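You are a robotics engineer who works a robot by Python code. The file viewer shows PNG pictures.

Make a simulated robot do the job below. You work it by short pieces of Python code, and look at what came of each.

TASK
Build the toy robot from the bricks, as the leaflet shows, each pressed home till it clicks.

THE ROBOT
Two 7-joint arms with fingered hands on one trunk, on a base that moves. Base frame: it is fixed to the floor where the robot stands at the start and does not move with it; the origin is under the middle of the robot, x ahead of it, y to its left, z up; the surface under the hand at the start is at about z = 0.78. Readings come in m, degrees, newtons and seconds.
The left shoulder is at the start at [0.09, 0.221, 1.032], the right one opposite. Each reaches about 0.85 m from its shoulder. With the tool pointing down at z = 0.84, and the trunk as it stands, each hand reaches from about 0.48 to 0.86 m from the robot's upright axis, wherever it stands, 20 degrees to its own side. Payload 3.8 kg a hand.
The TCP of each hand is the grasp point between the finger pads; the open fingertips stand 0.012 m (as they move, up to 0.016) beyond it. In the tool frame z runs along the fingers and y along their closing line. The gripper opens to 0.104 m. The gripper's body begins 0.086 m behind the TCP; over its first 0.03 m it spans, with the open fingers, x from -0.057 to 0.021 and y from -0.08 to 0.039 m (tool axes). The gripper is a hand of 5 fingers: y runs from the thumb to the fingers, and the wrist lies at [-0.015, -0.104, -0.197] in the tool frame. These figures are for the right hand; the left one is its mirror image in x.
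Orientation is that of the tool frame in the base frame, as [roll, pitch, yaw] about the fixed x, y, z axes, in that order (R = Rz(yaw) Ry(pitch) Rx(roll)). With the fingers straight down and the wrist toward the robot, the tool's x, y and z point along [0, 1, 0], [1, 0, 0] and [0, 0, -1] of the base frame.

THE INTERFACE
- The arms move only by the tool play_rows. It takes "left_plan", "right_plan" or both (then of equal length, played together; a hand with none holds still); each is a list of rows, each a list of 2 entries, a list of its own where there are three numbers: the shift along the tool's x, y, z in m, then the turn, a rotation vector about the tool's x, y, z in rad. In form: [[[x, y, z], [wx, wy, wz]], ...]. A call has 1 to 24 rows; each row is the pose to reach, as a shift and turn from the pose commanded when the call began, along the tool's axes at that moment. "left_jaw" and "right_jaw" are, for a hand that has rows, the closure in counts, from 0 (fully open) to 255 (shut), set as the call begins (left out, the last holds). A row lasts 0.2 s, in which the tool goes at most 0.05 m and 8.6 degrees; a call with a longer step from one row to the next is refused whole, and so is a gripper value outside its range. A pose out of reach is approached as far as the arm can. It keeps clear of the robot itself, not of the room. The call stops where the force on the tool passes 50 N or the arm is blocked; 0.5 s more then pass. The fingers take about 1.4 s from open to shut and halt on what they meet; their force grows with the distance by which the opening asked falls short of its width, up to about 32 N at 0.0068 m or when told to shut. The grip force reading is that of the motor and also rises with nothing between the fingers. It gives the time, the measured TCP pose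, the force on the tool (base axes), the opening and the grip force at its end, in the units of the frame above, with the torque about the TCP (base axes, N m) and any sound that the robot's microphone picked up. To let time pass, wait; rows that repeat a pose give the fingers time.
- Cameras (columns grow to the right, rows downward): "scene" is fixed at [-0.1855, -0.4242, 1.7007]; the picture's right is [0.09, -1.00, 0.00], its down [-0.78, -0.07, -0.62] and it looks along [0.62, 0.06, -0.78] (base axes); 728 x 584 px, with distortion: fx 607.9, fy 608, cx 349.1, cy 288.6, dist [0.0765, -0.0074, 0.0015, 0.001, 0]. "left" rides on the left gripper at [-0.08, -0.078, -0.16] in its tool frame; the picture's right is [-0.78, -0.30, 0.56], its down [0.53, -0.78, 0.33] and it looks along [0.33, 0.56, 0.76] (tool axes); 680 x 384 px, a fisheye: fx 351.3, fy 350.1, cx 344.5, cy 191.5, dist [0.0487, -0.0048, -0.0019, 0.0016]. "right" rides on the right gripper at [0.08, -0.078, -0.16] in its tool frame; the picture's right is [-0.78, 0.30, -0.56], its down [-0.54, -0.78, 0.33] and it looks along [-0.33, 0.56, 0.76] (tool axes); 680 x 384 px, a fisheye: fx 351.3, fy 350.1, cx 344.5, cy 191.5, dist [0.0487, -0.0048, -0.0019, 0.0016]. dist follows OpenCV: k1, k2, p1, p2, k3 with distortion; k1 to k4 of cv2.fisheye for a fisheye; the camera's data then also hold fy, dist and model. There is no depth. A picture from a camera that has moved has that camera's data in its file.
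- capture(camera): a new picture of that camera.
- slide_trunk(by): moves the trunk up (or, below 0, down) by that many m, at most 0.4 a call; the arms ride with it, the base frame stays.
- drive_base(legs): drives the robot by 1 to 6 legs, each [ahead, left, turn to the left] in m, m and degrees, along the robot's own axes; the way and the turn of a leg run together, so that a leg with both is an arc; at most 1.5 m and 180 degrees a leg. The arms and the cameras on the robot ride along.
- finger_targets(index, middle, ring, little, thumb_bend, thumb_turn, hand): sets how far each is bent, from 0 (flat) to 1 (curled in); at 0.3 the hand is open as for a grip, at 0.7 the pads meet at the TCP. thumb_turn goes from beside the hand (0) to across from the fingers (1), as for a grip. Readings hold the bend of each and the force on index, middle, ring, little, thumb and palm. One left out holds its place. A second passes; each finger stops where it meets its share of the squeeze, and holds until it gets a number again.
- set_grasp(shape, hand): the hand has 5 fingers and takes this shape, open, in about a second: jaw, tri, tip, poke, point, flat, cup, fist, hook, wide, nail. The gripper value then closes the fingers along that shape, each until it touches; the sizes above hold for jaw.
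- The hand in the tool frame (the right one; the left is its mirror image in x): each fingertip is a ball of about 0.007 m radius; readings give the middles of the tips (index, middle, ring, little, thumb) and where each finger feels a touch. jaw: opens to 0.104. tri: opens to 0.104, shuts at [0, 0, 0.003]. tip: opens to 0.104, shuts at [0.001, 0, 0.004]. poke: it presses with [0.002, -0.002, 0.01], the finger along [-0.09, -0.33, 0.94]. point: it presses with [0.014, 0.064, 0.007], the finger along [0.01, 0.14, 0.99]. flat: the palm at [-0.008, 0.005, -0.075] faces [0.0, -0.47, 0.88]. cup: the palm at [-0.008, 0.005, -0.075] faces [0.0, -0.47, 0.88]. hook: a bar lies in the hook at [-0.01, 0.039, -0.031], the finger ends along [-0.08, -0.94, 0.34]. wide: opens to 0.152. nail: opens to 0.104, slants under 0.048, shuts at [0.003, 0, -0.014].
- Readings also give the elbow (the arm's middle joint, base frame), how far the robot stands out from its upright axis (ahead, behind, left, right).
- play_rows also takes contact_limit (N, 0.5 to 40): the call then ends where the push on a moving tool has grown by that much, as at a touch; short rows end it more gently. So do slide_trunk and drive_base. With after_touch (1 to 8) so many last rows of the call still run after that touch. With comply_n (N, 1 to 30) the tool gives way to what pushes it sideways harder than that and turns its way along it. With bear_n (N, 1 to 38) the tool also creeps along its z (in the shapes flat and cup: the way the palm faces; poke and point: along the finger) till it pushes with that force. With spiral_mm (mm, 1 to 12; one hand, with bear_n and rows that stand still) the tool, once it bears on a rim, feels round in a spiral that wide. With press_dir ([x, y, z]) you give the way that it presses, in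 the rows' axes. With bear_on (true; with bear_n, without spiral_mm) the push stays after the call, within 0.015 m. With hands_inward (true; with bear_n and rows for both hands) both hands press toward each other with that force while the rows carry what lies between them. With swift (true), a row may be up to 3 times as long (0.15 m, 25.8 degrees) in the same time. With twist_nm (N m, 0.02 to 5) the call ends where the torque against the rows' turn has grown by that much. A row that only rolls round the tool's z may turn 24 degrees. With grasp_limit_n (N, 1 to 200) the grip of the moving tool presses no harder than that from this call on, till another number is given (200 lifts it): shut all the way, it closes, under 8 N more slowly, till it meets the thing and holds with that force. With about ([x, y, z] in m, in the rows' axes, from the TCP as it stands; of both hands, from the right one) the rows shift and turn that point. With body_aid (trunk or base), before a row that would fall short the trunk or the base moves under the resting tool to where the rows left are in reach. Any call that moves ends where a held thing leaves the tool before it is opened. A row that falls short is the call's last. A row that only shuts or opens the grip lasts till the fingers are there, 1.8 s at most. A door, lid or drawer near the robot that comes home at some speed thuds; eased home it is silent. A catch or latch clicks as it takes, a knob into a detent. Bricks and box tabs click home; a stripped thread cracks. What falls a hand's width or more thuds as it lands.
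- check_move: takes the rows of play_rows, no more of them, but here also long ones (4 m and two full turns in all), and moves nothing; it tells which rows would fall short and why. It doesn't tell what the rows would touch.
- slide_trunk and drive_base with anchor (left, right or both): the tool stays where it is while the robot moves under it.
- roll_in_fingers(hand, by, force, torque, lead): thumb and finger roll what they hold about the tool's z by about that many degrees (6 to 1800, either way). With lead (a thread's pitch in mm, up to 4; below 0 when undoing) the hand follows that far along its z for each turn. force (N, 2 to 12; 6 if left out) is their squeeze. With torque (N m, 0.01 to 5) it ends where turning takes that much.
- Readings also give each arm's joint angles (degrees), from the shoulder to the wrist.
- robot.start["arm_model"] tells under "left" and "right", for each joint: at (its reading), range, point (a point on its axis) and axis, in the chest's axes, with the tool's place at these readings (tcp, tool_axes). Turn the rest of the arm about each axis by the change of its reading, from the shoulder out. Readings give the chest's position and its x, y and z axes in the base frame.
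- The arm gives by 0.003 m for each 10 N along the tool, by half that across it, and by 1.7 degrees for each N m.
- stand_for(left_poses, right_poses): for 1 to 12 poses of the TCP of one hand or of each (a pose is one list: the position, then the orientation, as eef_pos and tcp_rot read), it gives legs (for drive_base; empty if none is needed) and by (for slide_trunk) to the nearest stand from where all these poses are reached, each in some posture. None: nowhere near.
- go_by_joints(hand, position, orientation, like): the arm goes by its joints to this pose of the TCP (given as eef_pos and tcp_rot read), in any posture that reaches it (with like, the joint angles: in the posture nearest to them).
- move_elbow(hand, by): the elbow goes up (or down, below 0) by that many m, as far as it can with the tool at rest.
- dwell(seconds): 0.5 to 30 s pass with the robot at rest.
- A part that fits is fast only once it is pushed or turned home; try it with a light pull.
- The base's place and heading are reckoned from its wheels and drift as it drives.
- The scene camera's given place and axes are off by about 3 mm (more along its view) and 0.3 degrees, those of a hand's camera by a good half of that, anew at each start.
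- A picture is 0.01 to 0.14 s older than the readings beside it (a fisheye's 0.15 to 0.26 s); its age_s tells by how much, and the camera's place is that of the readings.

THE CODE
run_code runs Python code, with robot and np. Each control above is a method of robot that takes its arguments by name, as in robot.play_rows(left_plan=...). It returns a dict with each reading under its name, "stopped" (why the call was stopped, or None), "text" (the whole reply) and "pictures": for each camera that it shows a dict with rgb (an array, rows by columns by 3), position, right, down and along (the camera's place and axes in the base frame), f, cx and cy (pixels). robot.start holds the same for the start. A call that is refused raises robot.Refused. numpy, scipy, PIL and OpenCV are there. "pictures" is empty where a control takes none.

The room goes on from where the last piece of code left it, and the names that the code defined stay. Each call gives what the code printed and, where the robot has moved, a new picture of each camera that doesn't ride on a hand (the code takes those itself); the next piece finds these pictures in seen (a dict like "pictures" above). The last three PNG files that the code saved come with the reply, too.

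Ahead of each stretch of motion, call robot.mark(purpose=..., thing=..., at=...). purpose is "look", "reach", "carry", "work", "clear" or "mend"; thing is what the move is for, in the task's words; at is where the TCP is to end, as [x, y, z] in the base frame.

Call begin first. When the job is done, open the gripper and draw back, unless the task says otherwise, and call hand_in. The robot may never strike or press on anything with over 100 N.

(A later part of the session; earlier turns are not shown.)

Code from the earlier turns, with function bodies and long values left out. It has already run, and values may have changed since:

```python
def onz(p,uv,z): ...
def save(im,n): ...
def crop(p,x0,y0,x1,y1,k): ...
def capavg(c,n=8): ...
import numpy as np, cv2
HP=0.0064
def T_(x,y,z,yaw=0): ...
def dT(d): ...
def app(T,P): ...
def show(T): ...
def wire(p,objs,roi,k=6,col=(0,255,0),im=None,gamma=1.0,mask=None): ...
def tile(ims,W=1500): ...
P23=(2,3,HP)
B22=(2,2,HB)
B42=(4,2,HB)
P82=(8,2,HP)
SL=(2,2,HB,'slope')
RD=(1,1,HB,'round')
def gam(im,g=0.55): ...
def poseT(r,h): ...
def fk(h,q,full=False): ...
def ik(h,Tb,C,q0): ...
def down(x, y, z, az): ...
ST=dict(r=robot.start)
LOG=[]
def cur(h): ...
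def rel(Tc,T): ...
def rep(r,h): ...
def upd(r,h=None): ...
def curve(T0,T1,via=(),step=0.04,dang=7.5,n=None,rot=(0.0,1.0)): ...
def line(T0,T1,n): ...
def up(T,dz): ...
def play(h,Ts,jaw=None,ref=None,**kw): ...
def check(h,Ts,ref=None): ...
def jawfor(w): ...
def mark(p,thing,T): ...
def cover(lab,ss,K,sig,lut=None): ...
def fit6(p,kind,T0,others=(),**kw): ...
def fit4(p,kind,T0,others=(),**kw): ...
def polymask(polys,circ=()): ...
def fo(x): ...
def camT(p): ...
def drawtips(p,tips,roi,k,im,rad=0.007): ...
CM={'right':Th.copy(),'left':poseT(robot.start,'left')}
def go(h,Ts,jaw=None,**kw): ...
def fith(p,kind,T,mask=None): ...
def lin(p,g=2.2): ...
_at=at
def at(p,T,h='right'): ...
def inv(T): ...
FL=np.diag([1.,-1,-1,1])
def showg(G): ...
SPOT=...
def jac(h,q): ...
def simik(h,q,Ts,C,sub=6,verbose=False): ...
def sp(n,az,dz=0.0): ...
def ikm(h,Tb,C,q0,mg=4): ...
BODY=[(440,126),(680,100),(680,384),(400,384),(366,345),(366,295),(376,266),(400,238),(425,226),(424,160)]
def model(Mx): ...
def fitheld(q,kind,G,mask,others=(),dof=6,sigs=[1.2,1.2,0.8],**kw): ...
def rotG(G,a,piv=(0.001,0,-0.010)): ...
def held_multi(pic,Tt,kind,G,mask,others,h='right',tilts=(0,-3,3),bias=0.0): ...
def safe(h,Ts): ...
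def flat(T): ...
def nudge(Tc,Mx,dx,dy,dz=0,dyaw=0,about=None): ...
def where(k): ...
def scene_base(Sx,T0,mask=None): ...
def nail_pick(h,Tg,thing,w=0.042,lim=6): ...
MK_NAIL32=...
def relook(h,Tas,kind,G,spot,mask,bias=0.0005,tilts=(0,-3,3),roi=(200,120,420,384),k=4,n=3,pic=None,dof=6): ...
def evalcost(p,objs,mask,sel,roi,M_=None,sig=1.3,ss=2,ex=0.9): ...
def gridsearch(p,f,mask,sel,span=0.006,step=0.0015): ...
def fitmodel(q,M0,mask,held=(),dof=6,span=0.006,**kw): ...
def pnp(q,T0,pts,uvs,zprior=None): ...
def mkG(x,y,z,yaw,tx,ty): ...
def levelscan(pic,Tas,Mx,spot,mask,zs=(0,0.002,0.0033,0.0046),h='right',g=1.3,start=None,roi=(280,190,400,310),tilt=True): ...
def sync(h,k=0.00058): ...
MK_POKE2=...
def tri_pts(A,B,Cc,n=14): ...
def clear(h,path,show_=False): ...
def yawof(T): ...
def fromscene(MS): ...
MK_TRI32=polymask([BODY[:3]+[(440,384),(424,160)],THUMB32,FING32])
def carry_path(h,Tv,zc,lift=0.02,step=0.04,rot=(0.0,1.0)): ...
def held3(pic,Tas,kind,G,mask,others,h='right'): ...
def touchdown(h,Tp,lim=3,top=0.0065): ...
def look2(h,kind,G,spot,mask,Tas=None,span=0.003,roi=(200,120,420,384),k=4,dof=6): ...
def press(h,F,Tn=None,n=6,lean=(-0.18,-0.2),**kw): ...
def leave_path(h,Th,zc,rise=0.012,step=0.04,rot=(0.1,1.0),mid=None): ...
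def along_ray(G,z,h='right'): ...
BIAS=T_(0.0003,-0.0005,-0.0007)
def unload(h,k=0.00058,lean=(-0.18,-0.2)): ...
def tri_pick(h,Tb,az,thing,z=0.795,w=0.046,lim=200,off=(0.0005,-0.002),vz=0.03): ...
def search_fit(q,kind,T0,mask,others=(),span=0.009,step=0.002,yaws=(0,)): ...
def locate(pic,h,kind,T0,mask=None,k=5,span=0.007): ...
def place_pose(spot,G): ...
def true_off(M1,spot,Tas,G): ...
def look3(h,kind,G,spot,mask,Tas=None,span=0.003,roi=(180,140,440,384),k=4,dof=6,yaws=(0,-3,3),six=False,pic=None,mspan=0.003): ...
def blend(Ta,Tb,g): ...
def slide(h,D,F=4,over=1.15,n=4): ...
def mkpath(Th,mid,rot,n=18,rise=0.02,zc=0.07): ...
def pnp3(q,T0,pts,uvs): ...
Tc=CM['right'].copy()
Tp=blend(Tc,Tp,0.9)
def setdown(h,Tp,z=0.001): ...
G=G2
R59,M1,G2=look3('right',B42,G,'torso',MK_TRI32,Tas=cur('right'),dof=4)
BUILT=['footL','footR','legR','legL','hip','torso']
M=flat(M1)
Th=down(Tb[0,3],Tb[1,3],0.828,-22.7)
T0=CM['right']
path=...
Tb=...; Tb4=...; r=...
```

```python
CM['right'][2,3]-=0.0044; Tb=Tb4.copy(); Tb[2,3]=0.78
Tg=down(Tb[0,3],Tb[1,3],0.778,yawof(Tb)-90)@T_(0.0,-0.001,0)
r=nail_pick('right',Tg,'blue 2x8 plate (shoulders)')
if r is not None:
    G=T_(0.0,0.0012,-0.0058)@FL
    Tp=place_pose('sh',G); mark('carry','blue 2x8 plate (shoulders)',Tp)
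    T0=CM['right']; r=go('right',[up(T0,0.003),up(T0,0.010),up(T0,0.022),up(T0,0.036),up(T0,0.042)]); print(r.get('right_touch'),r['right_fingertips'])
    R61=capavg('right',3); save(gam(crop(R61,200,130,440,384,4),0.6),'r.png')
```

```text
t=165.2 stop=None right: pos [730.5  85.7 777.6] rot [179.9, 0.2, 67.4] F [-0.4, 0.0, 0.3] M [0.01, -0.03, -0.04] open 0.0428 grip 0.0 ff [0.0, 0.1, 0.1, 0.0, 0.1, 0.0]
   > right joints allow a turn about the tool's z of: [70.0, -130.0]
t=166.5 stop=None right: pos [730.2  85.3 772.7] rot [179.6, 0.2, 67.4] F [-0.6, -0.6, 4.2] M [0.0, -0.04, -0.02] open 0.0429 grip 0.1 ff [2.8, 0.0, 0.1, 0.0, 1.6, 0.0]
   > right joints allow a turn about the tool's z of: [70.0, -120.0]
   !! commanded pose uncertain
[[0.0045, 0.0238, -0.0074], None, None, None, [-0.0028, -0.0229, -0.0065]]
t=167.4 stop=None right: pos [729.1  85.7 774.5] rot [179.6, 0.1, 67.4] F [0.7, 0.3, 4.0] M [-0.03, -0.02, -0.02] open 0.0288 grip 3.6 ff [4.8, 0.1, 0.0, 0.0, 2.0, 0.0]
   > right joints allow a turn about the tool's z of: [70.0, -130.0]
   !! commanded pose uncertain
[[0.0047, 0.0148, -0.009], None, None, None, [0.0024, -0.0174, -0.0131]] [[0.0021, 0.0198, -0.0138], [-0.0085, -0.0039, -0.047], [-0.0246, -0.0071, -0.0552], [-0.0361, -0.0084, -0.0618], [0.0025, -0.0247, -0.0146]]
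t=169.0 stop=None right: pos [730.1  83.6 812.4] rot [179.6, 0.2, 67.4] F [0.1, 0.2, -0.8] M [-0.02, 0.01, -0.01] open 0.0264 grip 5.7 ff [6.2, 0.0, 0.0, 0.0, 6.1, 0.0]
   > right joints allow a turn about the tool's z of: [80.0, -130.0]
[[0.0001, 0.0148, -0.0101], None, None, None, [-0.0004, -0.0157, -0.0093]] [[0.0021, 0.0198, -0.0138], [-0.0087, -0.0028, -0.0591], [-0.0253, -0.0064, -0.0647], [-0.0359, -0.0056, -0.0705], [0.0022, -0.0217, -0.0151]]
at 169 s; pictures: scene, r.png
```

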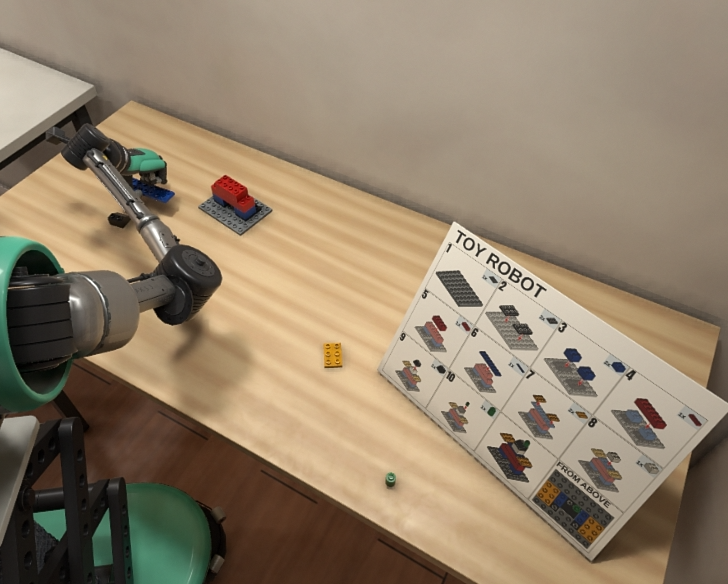

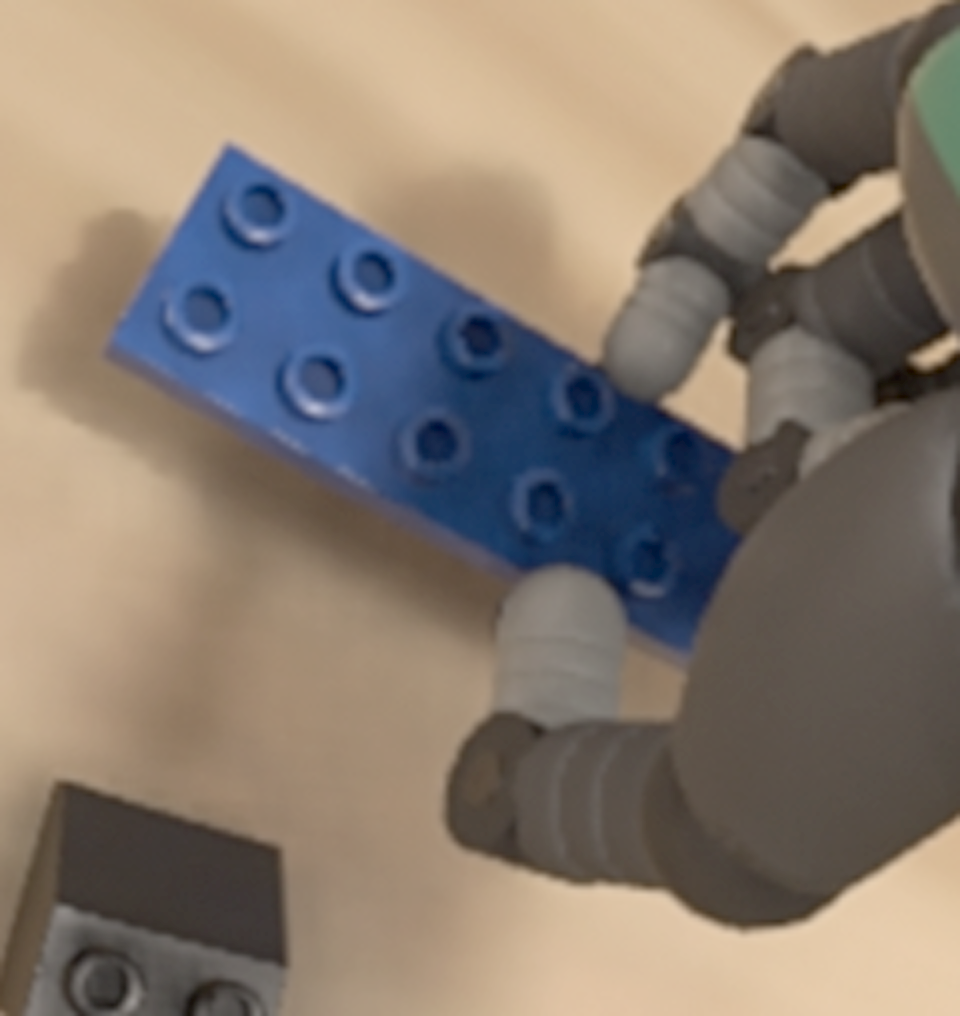

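```python
def held_pnp(pic,h,pts,uvs,G):
    q=at(pic,CM[h],h); Tn,e=pnp(q,q['T']@G,pts,uvs); print('pnp',showg(inv(q['T'])@Tn),round(e,2)); return inv(q['T'])@Tn
zt=HP+0.0046; cv=lambda u,v:(200+(u+.5)/4-.5,130+(v+.5)/4-.5)
G1=held_pnp(R61,'right',[(0.056,-0.008,zt),(0.056,0.008,zt),(0.040,-0.008,zt),(0.040,0.008,zt),(0.024,-0.008,zt),(0.024,0.008,zt),(0.008,-0.008,zt),(0.008,0.008,zt),(-0.008,0.008,zt)],[cv(263,207),cv(205,311),cv(372,273),cv(322,378),cv(480,337),cv(438,441),cv(585,398),cv(545,501),cv(652,557)],G)
G=held_multi(R61,CM['right'],P82,G1,MK_NAIL32,(),tilts=(0,))
Tp=place_pose('sh',G); Tv=up(Tp,0.0046+0.008); print(show(Tv))
T0=CM['right']; path=curve(T0,Tv,via=[T0[:3,3]+[0,-0.005,0.07],(0.73,0.0,0.89),Tv[:3,3]+[0,0.01,0.025]],step=0.035)+[Tv]
print(np.round([T[:3,3] for T in path],3).tolist()); print(clear('right',path))
```

```text
pnp in tool [-0.44  1.41 -5.7 ] yaw -0.60 tilt about tool x 1.13, about tool y -6.16 0.4
  g1.3 in tool [-0.09  1.5  -5.52] yaw -0.58 tilt about tool x -0.14, about tool y -4.62 1.136
  g2.2 in tool [-0.04  1.64 -5.8 ] yaw -0.40 tilt about tool x -0.56, about tool y -4.67 0.603
pos [732.49 -98.17 856.51] rpy [-179.44   -4.67   55.98]
[[0.73, 0.084, 0.823], [0.73, 0.078, 0.849], [0.73, 0.058, 0.875], [0.73, 0.027, 0.885], [0.731, -0.006, 0.886], [0.731, -0.038, 0.884], [0.732, -0.071, 0.878], [0.732, -0.093, 0.864], [0.732, -0.098, 0.857], [0.732, -0.098, 0.857]]
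10 rows; leaflet 0.198 table 0.105 short 0.0 end q [ 39.  48. -22.  95.  24. -86.  63.]
True
at 169 s; pictures: scene
```

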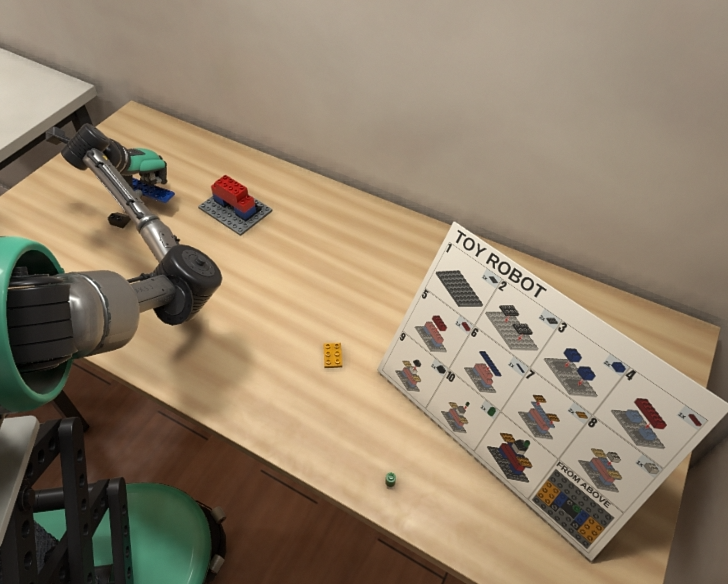

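```python
r=go('right',path); print(r.get('right_touch'),r['right_fingertips'])
def look6(h,kind,G,spot,mask,Tas=None,tilts=(0,-3,3),yaws=(0,),roi=(180,140,440,384),k=4,mspan=0.003,pic=None):
    if Tas is None: Tas=CM[h].copy(); Tas[2,3]=cur(h)[2,3]
    if pic is None: pic=capavg(h,3)
    q=at(pic,Tas,h); q13=lin(_at(pic,Tas,h),1.3); res=[]
    for a in tilts:
        for b in yaws: res.append(fitheld(q13,kind,rotG(G,a)@T_(0,0,0,b),mask,others=model(M)))
    Gn=min(res,key=lambda r:r['cost'])['G']
    rm=fitmodel(q,M,mask,held=[(kind,Tas@Gn)],span=mspan,dof=4); print('base',show(rm['T']),round(rm['rms'],1))
    Gn=held_multi(pic,Tas,kind,Gn,mask,model(rm['T']),h=h,tilts=(0,))
    D=true_off(rm['T'],spot,Tas,Gn)
    save(wire(q,model(rm['T'])+[(kind,Tas@Gn)],roi,k,gamma=0.6),'a.png'); return pic,rm['T'],Gn
R62,M1,G2=look6('right',P82,G,'sh',MK_NAIL32,Tas=CM['right'],yaws=(0,-2,2),tilts=(0,-4),roi=(180,140,440,384))
```

```text
t=171.3 stop=None right: pos [732.3 -98.7 856.5] rot [-179.6, -4.8, 56.0] F [0.1, 0.8, -0.3] M [-0.01, -0.02, 0.0] open 0.0259 grip 5.5 ff [5.7, 0.0, 0.0, 0.1, 5.9, 0.1]
   > right joints allow a turn about the tool's z of: [100.0, -130.0]
[[-0.001, 0.0145, -0.0082], None, None, None, [-0.0012, -0.0167, -0.0083]] [[0.0021, 0.0198, -0.0138], [-0.0087, -0.0028, -0.0591], [-0.0255, -0.0041, -0.0652], [-0.0378, -0.0064, -0.0703], [0.0022, -0.0221, -0.0137]]
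base pos [734.09 -99.61 779.9 ] rpy [ 0.    0.   56.15] 6.0
  g1.3 in tool [-0.36  1.16 -5.46] yaw -0.50 tilt about tool x 0.42, about tool y -7.69 1.133
  g2.2 in tool [-0.2   0.94 -6.36] yaw -0.47 tilt about tool x 0.10, about tool y -8.07 0.606
true offset pos [-0.18  1.63 13.26] rpy [ 0.63  3.41 -0.56]
at 171 s; pictures: scene, a.png
```

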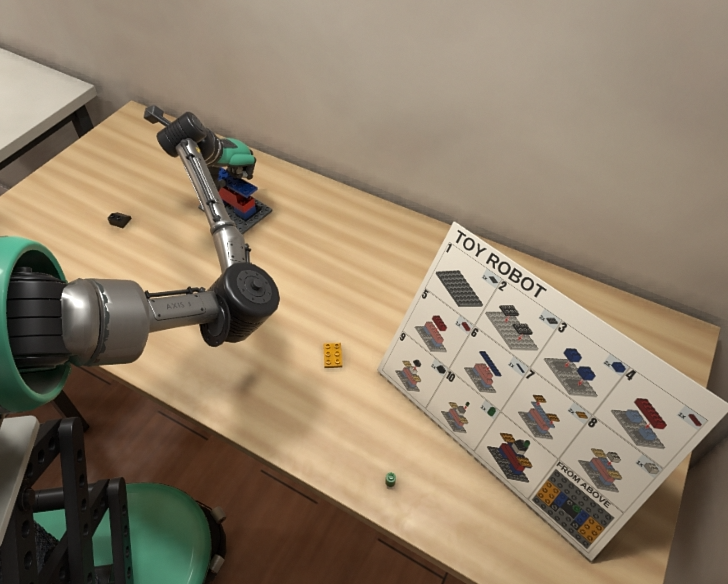

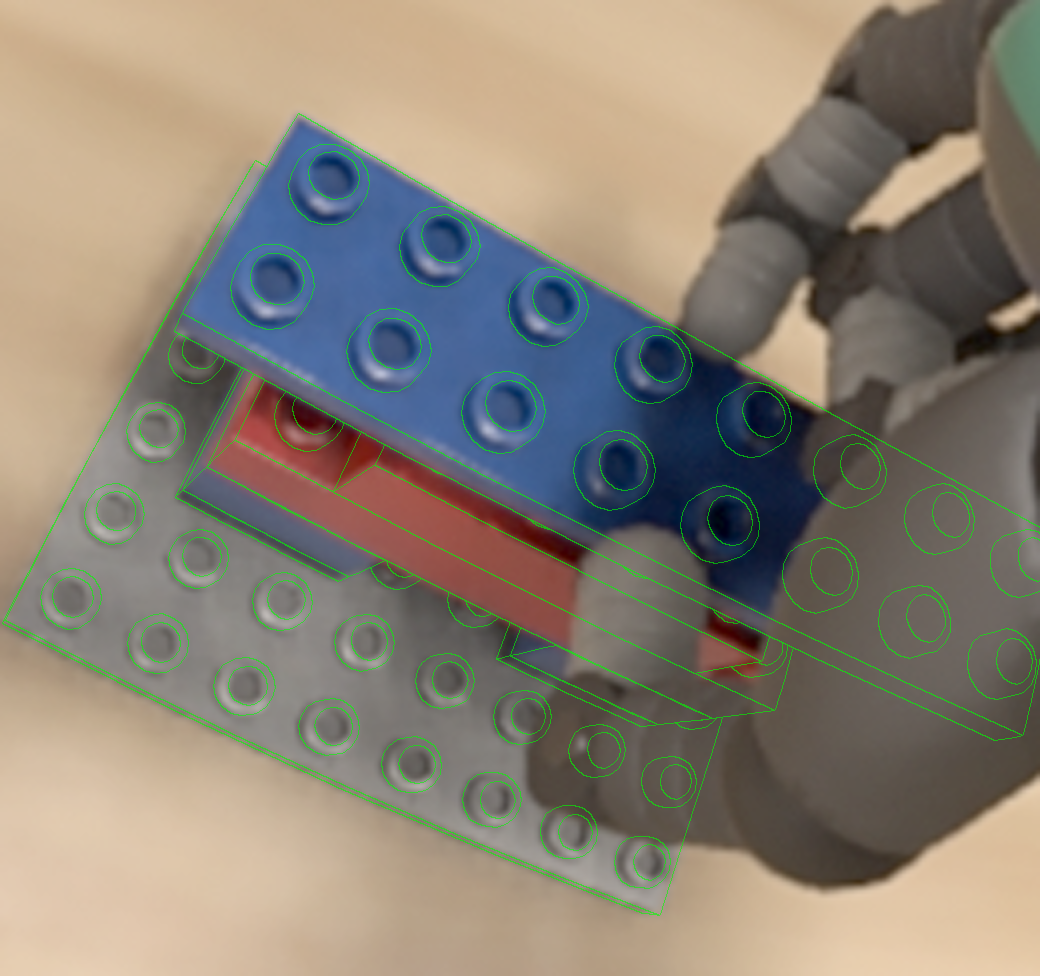

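```python
M=flat(M1); G=mkG(-0.28,1.05,-5.8,-0.48,0.2,-7.9)
Tp=place_pose('sh',G); mark('work','blue 2x8 plate (shoulders)',Tp)
r=go('right',[up(Tp,0.0095),up(Tp,0.007),up(Tp,0.0045),up(Tp,0.0015),up(Tp,0.0015)],contact_limit=4)
if r['stopped']: CM['right']=Tp.copy(); sync('right',0.0007)
print('above home by',(r['right_eef_pos'][2]-Tp[2,3])*1000,r.get('right_touch'))
R63,M1,G2=look6('right',P82,G,'sh',MK_NAIL32,yaws=(0,-2,2),tilts=(0,))
```

```text
t=172.9 stop=stopped in row 5 (right hand): the force on the tool changed by as much as was asked; the commanded pose now lies on the row's line, as far along as the tool got right: pos [735.2 -97.6 849.3] rot [179.6, -8.1, 56.6] F [0.8, 1.0, 1.6] M [0.0, 0.02, 0.0] open 0.0263 grip 6.4 ff [6.3, 0.0, 0.1, 0.0, 6.4, 0.0]
   > right joints allow a turn about the tool's z of: [60.0, -140.0]
   > stopped in row 5 (right hand): the force on the tool changed by as much as was asked; the commanded pose now lies on the row's line, as far along as the tool got
   !! commanded pose uncertain
above home by 5.447848074520256 [[0.0005, 0.0147, -0.0094], None, None, None, [-0.0007, -0.0174, -0.0089]]
base pos [732.88 -99.53 780.57] rpy [ 0.    0.   56.49] 5.3
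  g1.3 in tool [-0.73  1.21 -5.52] yaw 0.97 tilt about tool x 1.13, about tool y -7.99 1.113
  g2.2 in tool [-0.55  0.92 -6.34] yaw 0.90 tilt about tool x 0.78, about tool y -8.22 0.617
true offset pos [ 0.26 -0.92  5.27] rpy [0.59 0.32 1.03]
at 173 s; pictures: scene, a.png
```

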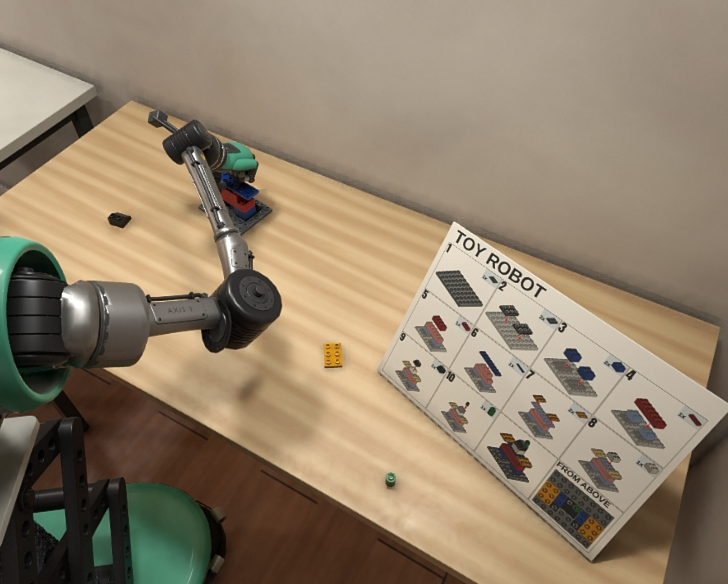

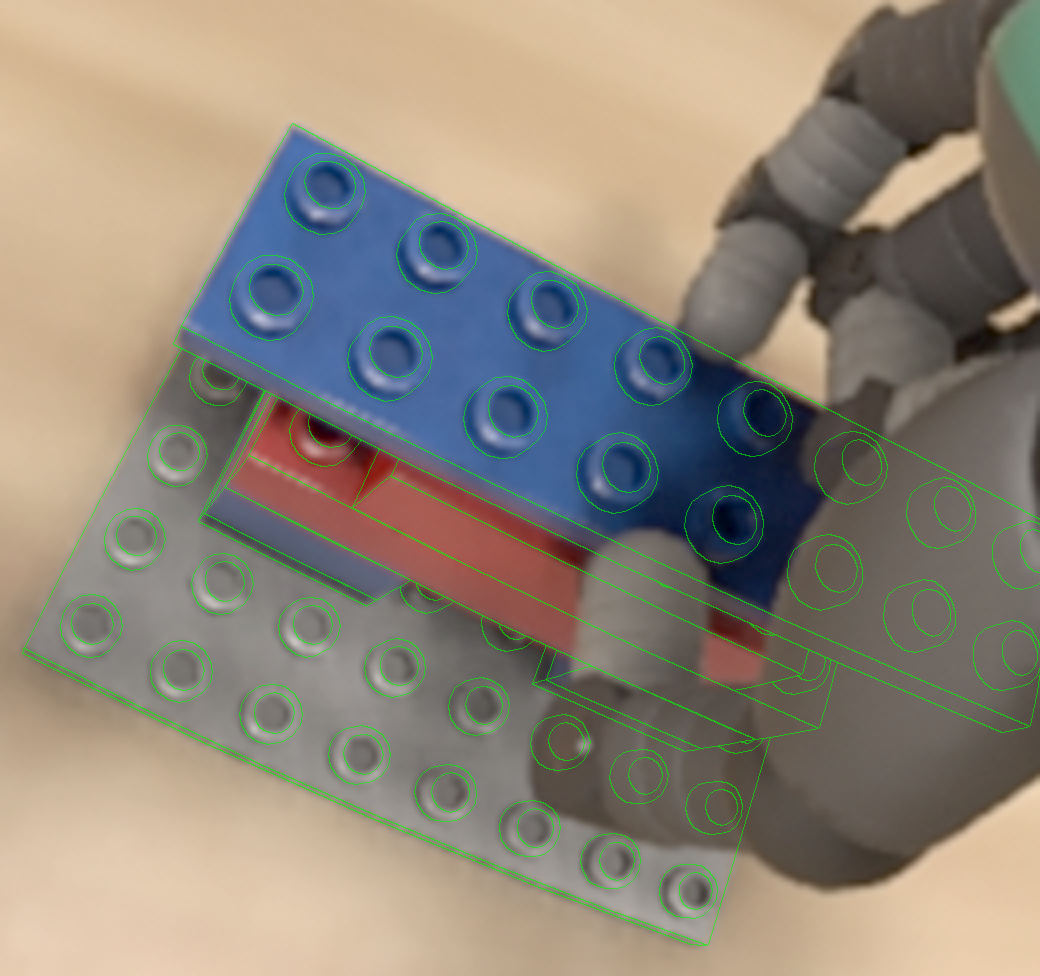

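```python
import inspect
print(show(M),show(M1),showg(G2) if callable(showg) else '')
print(BIAS)
print({k:(v if k!='pictures' else None) for k,v in ST['r'].items() if k.startswith('right') })
```

```text
pos [734.09 -99.61 779.9 ] rpy [ 0.    0.   56.15] pos [732.88 -99.53 780.57] rpy [ 0.    0.   56.49] in tool [-0.55  0.92 -6.34] yaw 0.90 tilt about tool x 0.78, about tool y -8.22
[[ 1.      0.      0.      0.0003]
 [ 0.      1.      0.     -0.0005]
 [ 0.      0.      1.     -0.0007]
 [ 0.      0.      0.      1.    ]]
{'right_eef_pos': [0.7352, -0.0976, 0.8493], 'right_tcp_rot': [179.6, -8.1, 56.6], 'right_wrist_force': [0.8, 1.0, 1.6], 'right_wrist_torque': [0.0, 0.02, 0.0], 'right_opening': 0.0263, 'right_grip_force': 6.4, 'right_shape': 'nail', 'right_bend': [0.71, 1.0, 1.0, 1.0, 0.5, 1.0], 'right_finger forces': [6.3, 0.0, 0.1, 0.0, 6.4, 0.0], 'right_fingertips': [[0.0021, 0.0198, -0.0138], [-0.0087, -0.0028, -0.0591], [-0.0255, -0.0041, -0.0652], [-0.0378, -0.0064, -0.0703], [0.0022, -0.0221, -0.0137]], 'right_touch': [[0.0005, 0.0147, -0.0094], None, None, None, [-0.0007, -0.0174, -0.0089]], 'right_joint angles': [35.9, 49.7, -20.2, 96.2, 25.1, -81.2, 65.1], 'right_elbow': [0.3323, -0.2191, 0.9736], "right joints allow a turn about the tool's z of": [60.0, -140.0]}
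at 173 s; pictures: none, as the robot has not moved
```

```python
h='right'
Tas=CM[h].copy(); Tas[2,3]=cur(h)[2,3]
M=flat(M1); G=G2
D=true_off(M,'sh',Tas,G)
mark('carry','blue 2x8 plate onto the torso',CM[h])
r=slide(h,D,F=3.5,over=1.4)
pic,M1,G2=look6(h,P82,G,'sh',MK_NAIL32)
```

```text
true offset pos [ 0.26 -0.92  5.27] rpy [0.59 0.32 1.03]
t=174.6 stop=None right: pos [733.2 -97.7 848.6] rot [179.7, -8.1, 55.1] F [-1.4, -0.9, 3.0] M [-0.01, 0.02, -0.02] open 0.0262 grip 6.4 ff [6.7, 0.0, 0.1, 0.1, 7.4, 0.1]
   > right joints allow a turn about the tool's z of: [60.0, -140.0]
   !! commanded pose uncertain
base pos [ 733.11 -100.65  779.76] rpy [ 0.    0.   56.71] 4.7
  g1.3 in tool [-0.79  0.97 -5.7 ] yaw 1.15 tilt about tool x 0.52, about tool y -8.18 1.031
  g2.2 in tool [-0.76  1.14 -5.6 ] yaw 1.17 tilt about tool x -0.06, about tool y -8.18 0.521
true offset pos [0.6  0.96 4.62] rpy [-0.25  0.29 -0.36]
at 175 s; pictures: scene, a.png
```

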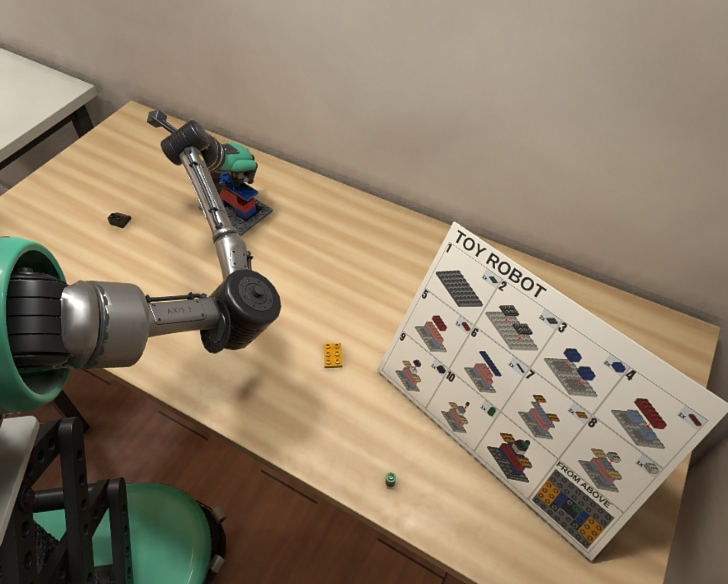

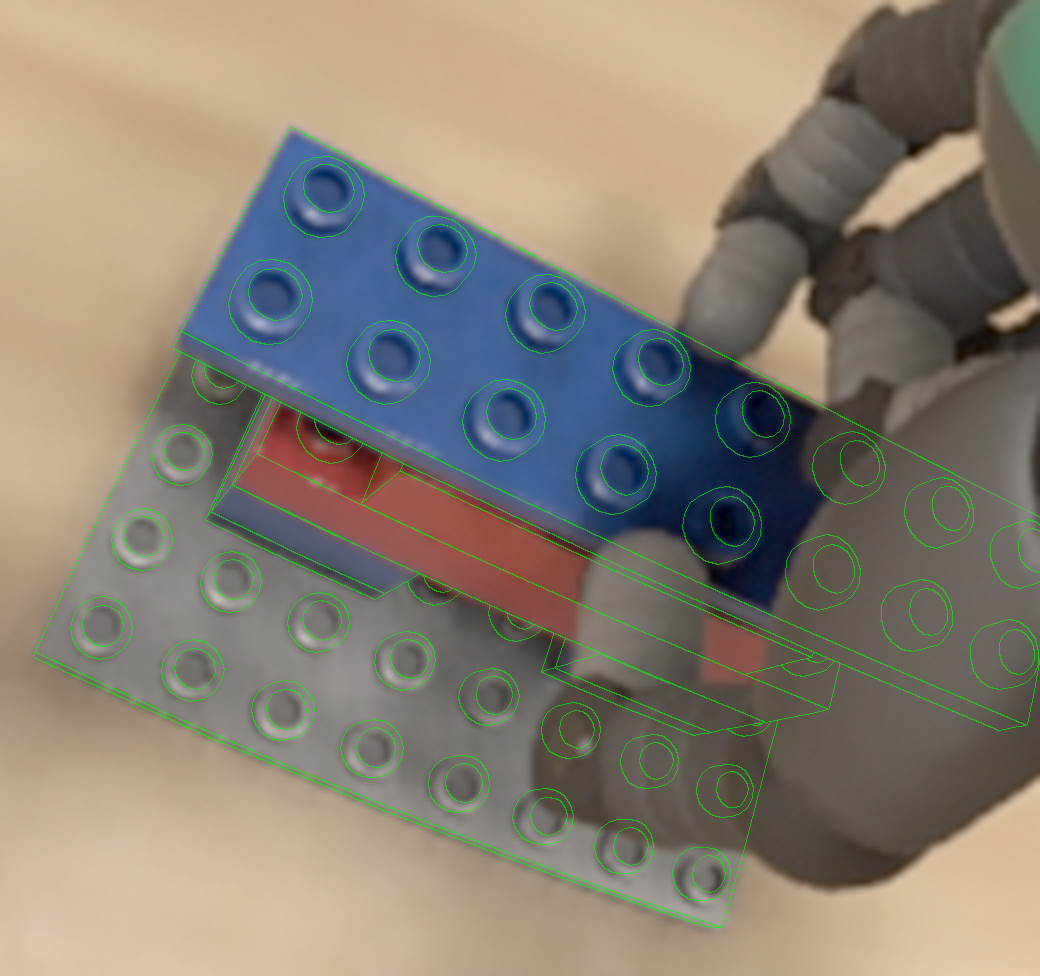

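```python
Tas=CM[h].copy(); Tas[2,3]=cur(h)[2,3]
o=levelscan(pic,Tas,M1,'sh',MK_NAIL32,zs=(0.002,0.0033,0.0046,0.0055),start=Tas@G2,roi=(200,160,420,330))
for l in LOG[-8:]:
    print(l.get('right_eef_pos'),l.get('right_wrist_force'),l.get('right_wrist_torque'))
```

```text
pos [ 0.12 -0.45  2.  ] rpy [ 0.    0.   -0.16] cost 1.058
pos [0.31 0.16 3.3 ] rpy [ 0.    0.   -0.15] cost 1.037
pos [0.52 0.94 4.6 ] rpy [ 0.    0.   -0.32] cost 1.045
pos [0.53 1.3  5.5 ] rpy [ 0.    0.   -0.22] cost 1.088
[0.7329, 0.0877, 0.8231] [-0.1, -0.5, 0.2] [0.0, 0.02, -0.02]
[0.7305, 0.0857, 0.7776] [-0.4, 0.0, 0.3] [0.01, -0.03, -0.04]
[0.7302, 0.0853, 0.7727] [-0.6, -0.6, 4.2] [0.0, -0.04, -0.02]
[0.7291, 0.0857, 0.7745] [0.7, 0.3, 4.0] [-0.03, -0.02, -0.02]
[0.7301, 0.0836, 0.8124] [0.1, 0.2, -0.8] [-0.02, 0.01, -0.01]
[0.7323, -0.0987, 0.8565] [0.1, 0.8, -0.3] [-0.01, -0.02, 0.0]
[0.7352, -0.0976, 0.8493] [0.8, 1.0, 1.6] [0.0, 0.02, 0.0]
[0.7332, -0.0977, 0.8486] [-1.4, -0.9, 3.0] [-0.01, 0.02, -0.02]
at 175 s; pictures: none, as the robot has not moved
```

```python
M=flat(M1); G=G2
def poke_pose(c,az,h='right',off=(0.003,0.004),dz=0.010):
    sg=1 if h=='right' else -1
    return down(c[0],c[1],c[2]+dz,az)@T_(-off[0]*sg,-off[1],0)
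c=app(M@SPOT['sh'],[0,0,0.0064+0.0033]); az=yawof(M)-90
Tp=poke_pose(c,az); Th=up(Tp,0.019)
print(show(Th))
mark('clear','blue 2x8 plate',Th)
r=go(h,[up(CM[h],0.001)],jaw=jawfor(0.042))
path=[up(CM[h],0.004)]+curve(up(CM[h],0.004),Th,via=[CM[h][:3,3]+[0,0,0.03]],n=4)
if clear(h,path):
    r=go(h,path)
    r=upd(robot.set_grasp(shape='poke',hand=h),h)
    pic=capavg(h,3); Tas=CM[h].copy(); Tas[2,3]=cur(h)[2,3]
    q=at(pic,Tas,h)
    rm=fitmodel(q,M,MK_POKE2,held=[(P82,M@SPOT['sh']@T_(0,0,0.0033))],span=0.003,dof=4); print(show(rm['T']),rm['rms'])
    o=levelscan(pic,Tas,rm['T'],'sh',MK_POKE2,zs=(0,0.002,0.0033,0.0046),roi=(200,160,420,330))
```

```text
pos [ 728.12 -100.97  888.86] rpy [180.     0.    56.71]
t=175.2 stop=None right: pos [733.3 -97.5 848.3] rot [179.7, -8.1, 55.1] F [-0.1, -0.3, 0.4] M [0.01, 0.0, 0.01] open 0.0285 grip 0.0 ff [0.4, 0.1, 0.1, 0.0, 0.7, 0.0]
   > right joints allow a turn about the tool's z of: [60.0, -140.0]
5 rows; leaflet 0.194 table 0.124 short 0.0 end q [ 45.  49. -24.  96.  24. -93.  60.]
t=176.8 stop=None right: pos [ 727.1 -101.   889.8] rot [179.7, -0.4, 56.6] F [0.2, 0.2, -0.2] M [-0.01, -0.02, 0.0] open 0.0418 grip 0.2 ff [0.0, 0.0, 0.0, 0.1, 0.0, 0.1]
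   > right joints allow a turn about the tool's z of: [40.0, -140.0]
t=178.4 stop=None right: pos [ 727.1 -100.9  889.7] rot [179.7, -0.4, 56.6] F [-0.8, 0.5, -0.6] M [-0.03, 0.03, 0.02] open 0.0 grip 0.0 ff [0.0, 0.0, 0.1, 0.1, 0.1, 0.1]
pos [ 732.86 -100.01  781.23] rpy [ 0.    0.   56.53] 5.572523222981949
pos [-0.02 -1.38  0.  ] rpy [0.   0.   0.33] cost 1.468
pos [ 0.35 -0.69  2.  ] rpy [0.   0.   0.43] cost 1.454
pos [ 0.59 -0.1   3.3 ] rpy [0.  0.  0.4] cost 1.455
pos [0.81 0.44 4.6 ] rpy [0.   0.   0.39] cost 1.465
at 178 s; pictures: scene
```

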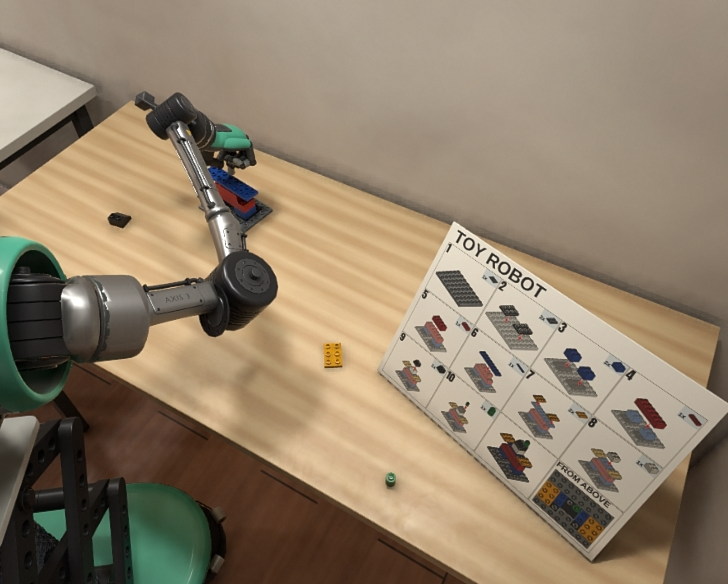

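View /tmp/a.png

```text
The path /tmp/a.png does not exist. Please provide a valid path.
```

```python
save(wire(q,model(rm['T'])+[(P82,rm['T']@SPOT['sh']@T_(0,0,0.0033))],(200,140,440,360),4,gamma=0.6),'b.png')
save(crop(gam(pic['rgb'],0.6),(200,140,440,360),4),'c.png') if False else None
```

```text
(p, x0, y0, x1, y1, k)
at 178 s; pictures: b.png
```

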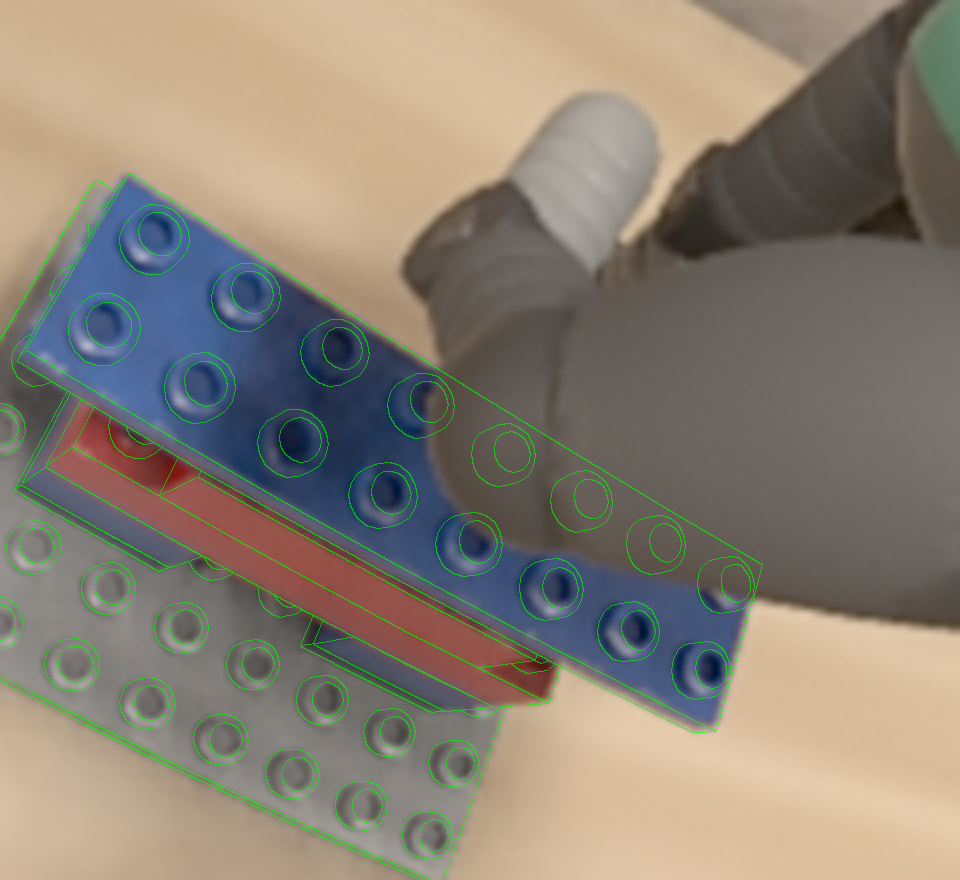

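```python
M=flat(rm['T']); M[2,3]=0.7805
c=app(M@SPOT['sh'],[0,0,0.0064+0.0033]); az=yawof(M)-90
Tp=poke_pose(c,az)
mark('work','press the blue 2x8 plate home',Tp)
r=go(h,[up(Tp,0.011),up(Tp,0.005),up(Tp,0.002),up(Tp,0.0),up(Tp,-0.002)],contact_limit=3)
print(r.get(h+'_touch'),r[h+'_fingertips'][0])
if r['stopped']: CM[h]=Tp.copy(); sync(h)
print(show(CM[h]),show(Tp))
```

```text
t=180.3 stop=stopped in row 5 (right hand): the force on the tool changed by as much as was asked; the commanded pose now lies on the row's line, as far along as the tool got right: pos [ 728.8 -100.9  871. ] rot [179.7, -0.4, 56.6] F [-0.4, -1.0, 1.3] M [0.02, -0.02, -0.01] open 0.0 grip 0.0 ff [2.2, 0.1, 0.0, 0.0, 0.0, 0.0]
   > right joints allow a turn about the tool's z of: [100.0, -140.0]
   > stopped in row 5 (right hand): the force on the tool changed by as much as was asked; the commanded pose now lies on the row's line, as far along as the tool got
   !! commanded pose uncertain
[[0.0026, 0.0017, 0.0085], None, None, None, None] [0.0032, -0.0006, 0.0029]
pos [ 727.87 -100.31  870.25] rpy [180.     0.    56.53] pos [ 727.87 -100.31  870.6 ] rpy [180.     0.    56.53]
at 180 s; pictures: scene
```

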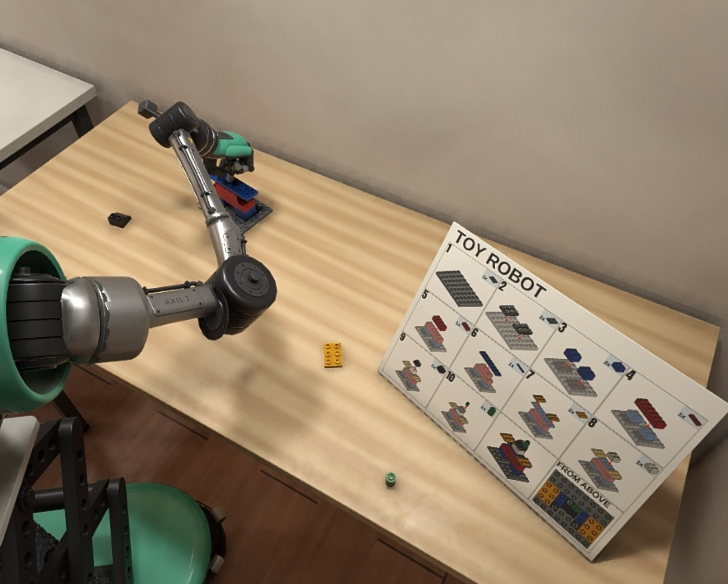

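```python
r=press(h,27,n=7,lean=(-0.1,0.0))
print(r['text'][-600:])
```

```text
t=182.2 stop=None right: pos [ 728.9 -101.2  866.5] rot [178.5, -1.1, 56.3] F [2.5, -1.4, 25.6] M [0.07, -0.15, -0.01] open 0.0 grip 0.0 ff [26.6, 0.1, 0.0, 0.1, 0.0, 0.1]
   > right joints allow a turn about the tool's z of: [50.0, -140.0]
   > heard: click
   !! commanded pose uncertain
[[0.0056, 0.0016, 0.0098], None, None, None, None]
87, -0.0045, -0.0469], [-0.0251, -0.0073, -0.0559], [-0.0371, -0.009, -0.0626], [0.006, -0.0021, -0.041]]
right_touch: [[0.0056, 0.0016, 0.0098], -, -, -, -]
right_joint angles: [41.3, 48.3, -23.7, 95.5, 21.7, -88.7, 62.1]
right_elbow: [0.3529, -0.2097, 0.9808]
right joints allow a turn about the tool's z of: [50.0, -140.0]
trunk travel left (down, up): [-0.215, 0.241]
robot x, y, heading: [0.0784, 0.171, 12.3]
stands out: [0.62, 0.381, 0.347, 0.507]
chest position: [0.0872, 0.1777, 1.1426]
chest axes: [[0.9665, 0.2082, -0.15], [-0.2108, 0.9775, -0.0016], [0.1463, 0.0331, 0.9887]]
heard: click
at 182 s; pictures: scene
```

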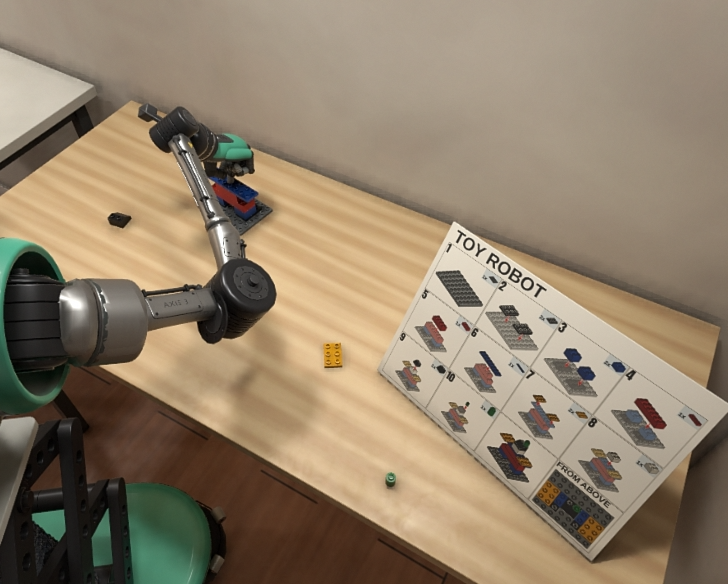

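```python
BUILT.append('sh')
Tm=down(0.645,-0.20,0.935,-66)
T1=CM[h].copy(); T1[2,3]=0.872; T1[0,3]=0.728; T1[1,3]=-0.1003
path=[T1,up(T1,0.012)]+curve(up(T1,0.012),Tm,via=[[0.725,-0.103,0.925]],step=0.04,rot=(0.1,1))
mark('clear','blue 2x8 plate',Tm)
if clear(h,path):
    r=go(h,path)
    r=upd(robot.set_grasp(shape='nail',hand=h),h)
    pic=capavg(h,3); picA=pic; TasA=CM[h].copy()
    save(crop(pic,0,0,680,384,2),'a.png')
```

```text
9 rows; leaflet 0.186 table 0.134 short 0.0 end q [  35.   58.  -10.  105.   24. -114.   81.]
t=184.5 stop=None right: pos [ 644.3 -199.9  932. ] rot [-179.9, -0.4, 23.7] F [-0.4, -0.2, -0.4] M [-0.01, -0.01, -0.02] open 0.0 grip 0.1 ff [0.0, 0.0, 0.0, 0.0, 0.0, 0.0]
   > right joints allow a turn about the tool's z of: [10.0, -180.0]
t=185.4 stop=None right: pos [ 644.3 -199.9  931.9] rot [-179.9, -0.3, 23.8] F [0.4, 0.7, -0.8] M [0.0, 0.01, -0.02] open 0.0963 grip 0.1 ff [0.1, 0.0, 0.0, 0.1, 0.1, 0.0]
at 186 s; pictures: scene, a.png
```

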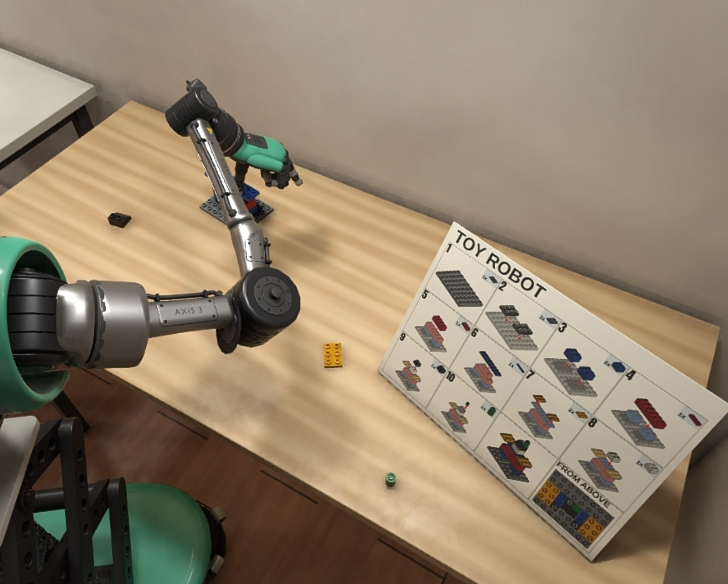

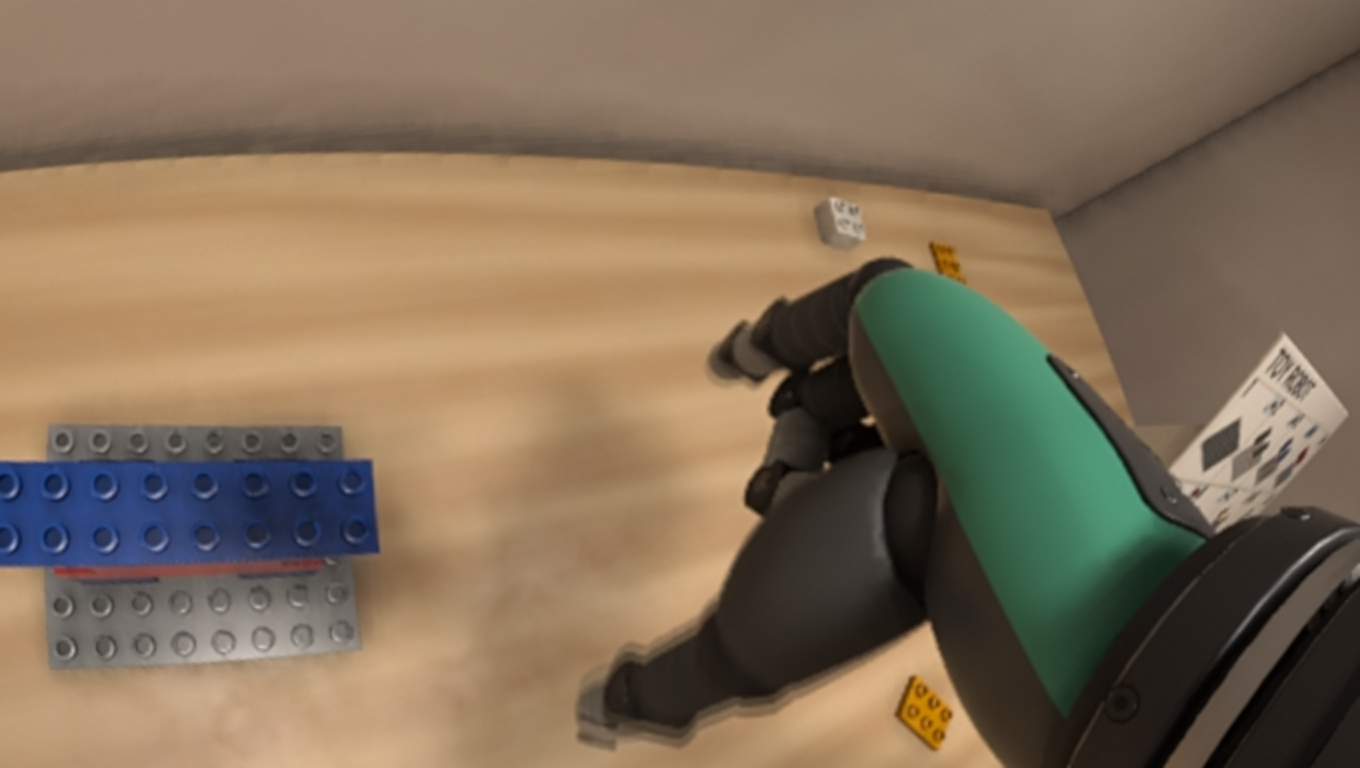

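```python
pic=capavg(h,4); picA=pic
q=at(pic,CM[h],h)
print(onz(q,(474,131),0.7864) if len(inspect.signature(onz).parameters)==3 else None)
save(tile([crop(pic,395,85,505,160,8),crop(pic,425,320,505,384,8)],1600),'a.png')
print(P23,B22,SL,RD)
for k in SPOT: print(k,show(SPOT[k]))
```

```text
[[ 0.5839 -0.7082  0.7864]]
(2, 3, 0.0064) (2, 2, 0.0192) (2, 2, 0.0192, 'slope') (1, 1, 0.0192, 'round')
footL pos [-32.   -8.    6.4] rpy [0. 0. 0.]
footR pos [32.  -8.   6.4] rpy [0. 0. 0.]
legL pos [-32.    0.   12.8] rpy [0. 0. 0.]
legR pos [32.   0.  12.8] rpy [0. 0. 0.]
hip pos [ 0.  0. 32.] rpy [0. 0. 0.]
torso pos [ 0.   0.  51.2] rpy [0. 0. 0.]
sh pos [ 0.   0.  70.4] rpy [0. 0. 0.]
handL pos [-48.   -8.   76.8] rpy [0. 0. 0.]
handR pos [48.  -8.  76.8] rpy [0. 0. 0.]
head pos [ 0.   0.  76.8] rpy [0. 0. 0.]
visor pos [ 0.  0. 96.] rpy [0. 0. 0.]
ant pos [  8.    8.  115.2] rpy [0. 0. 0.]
at 189 s; pictures: a.png
```

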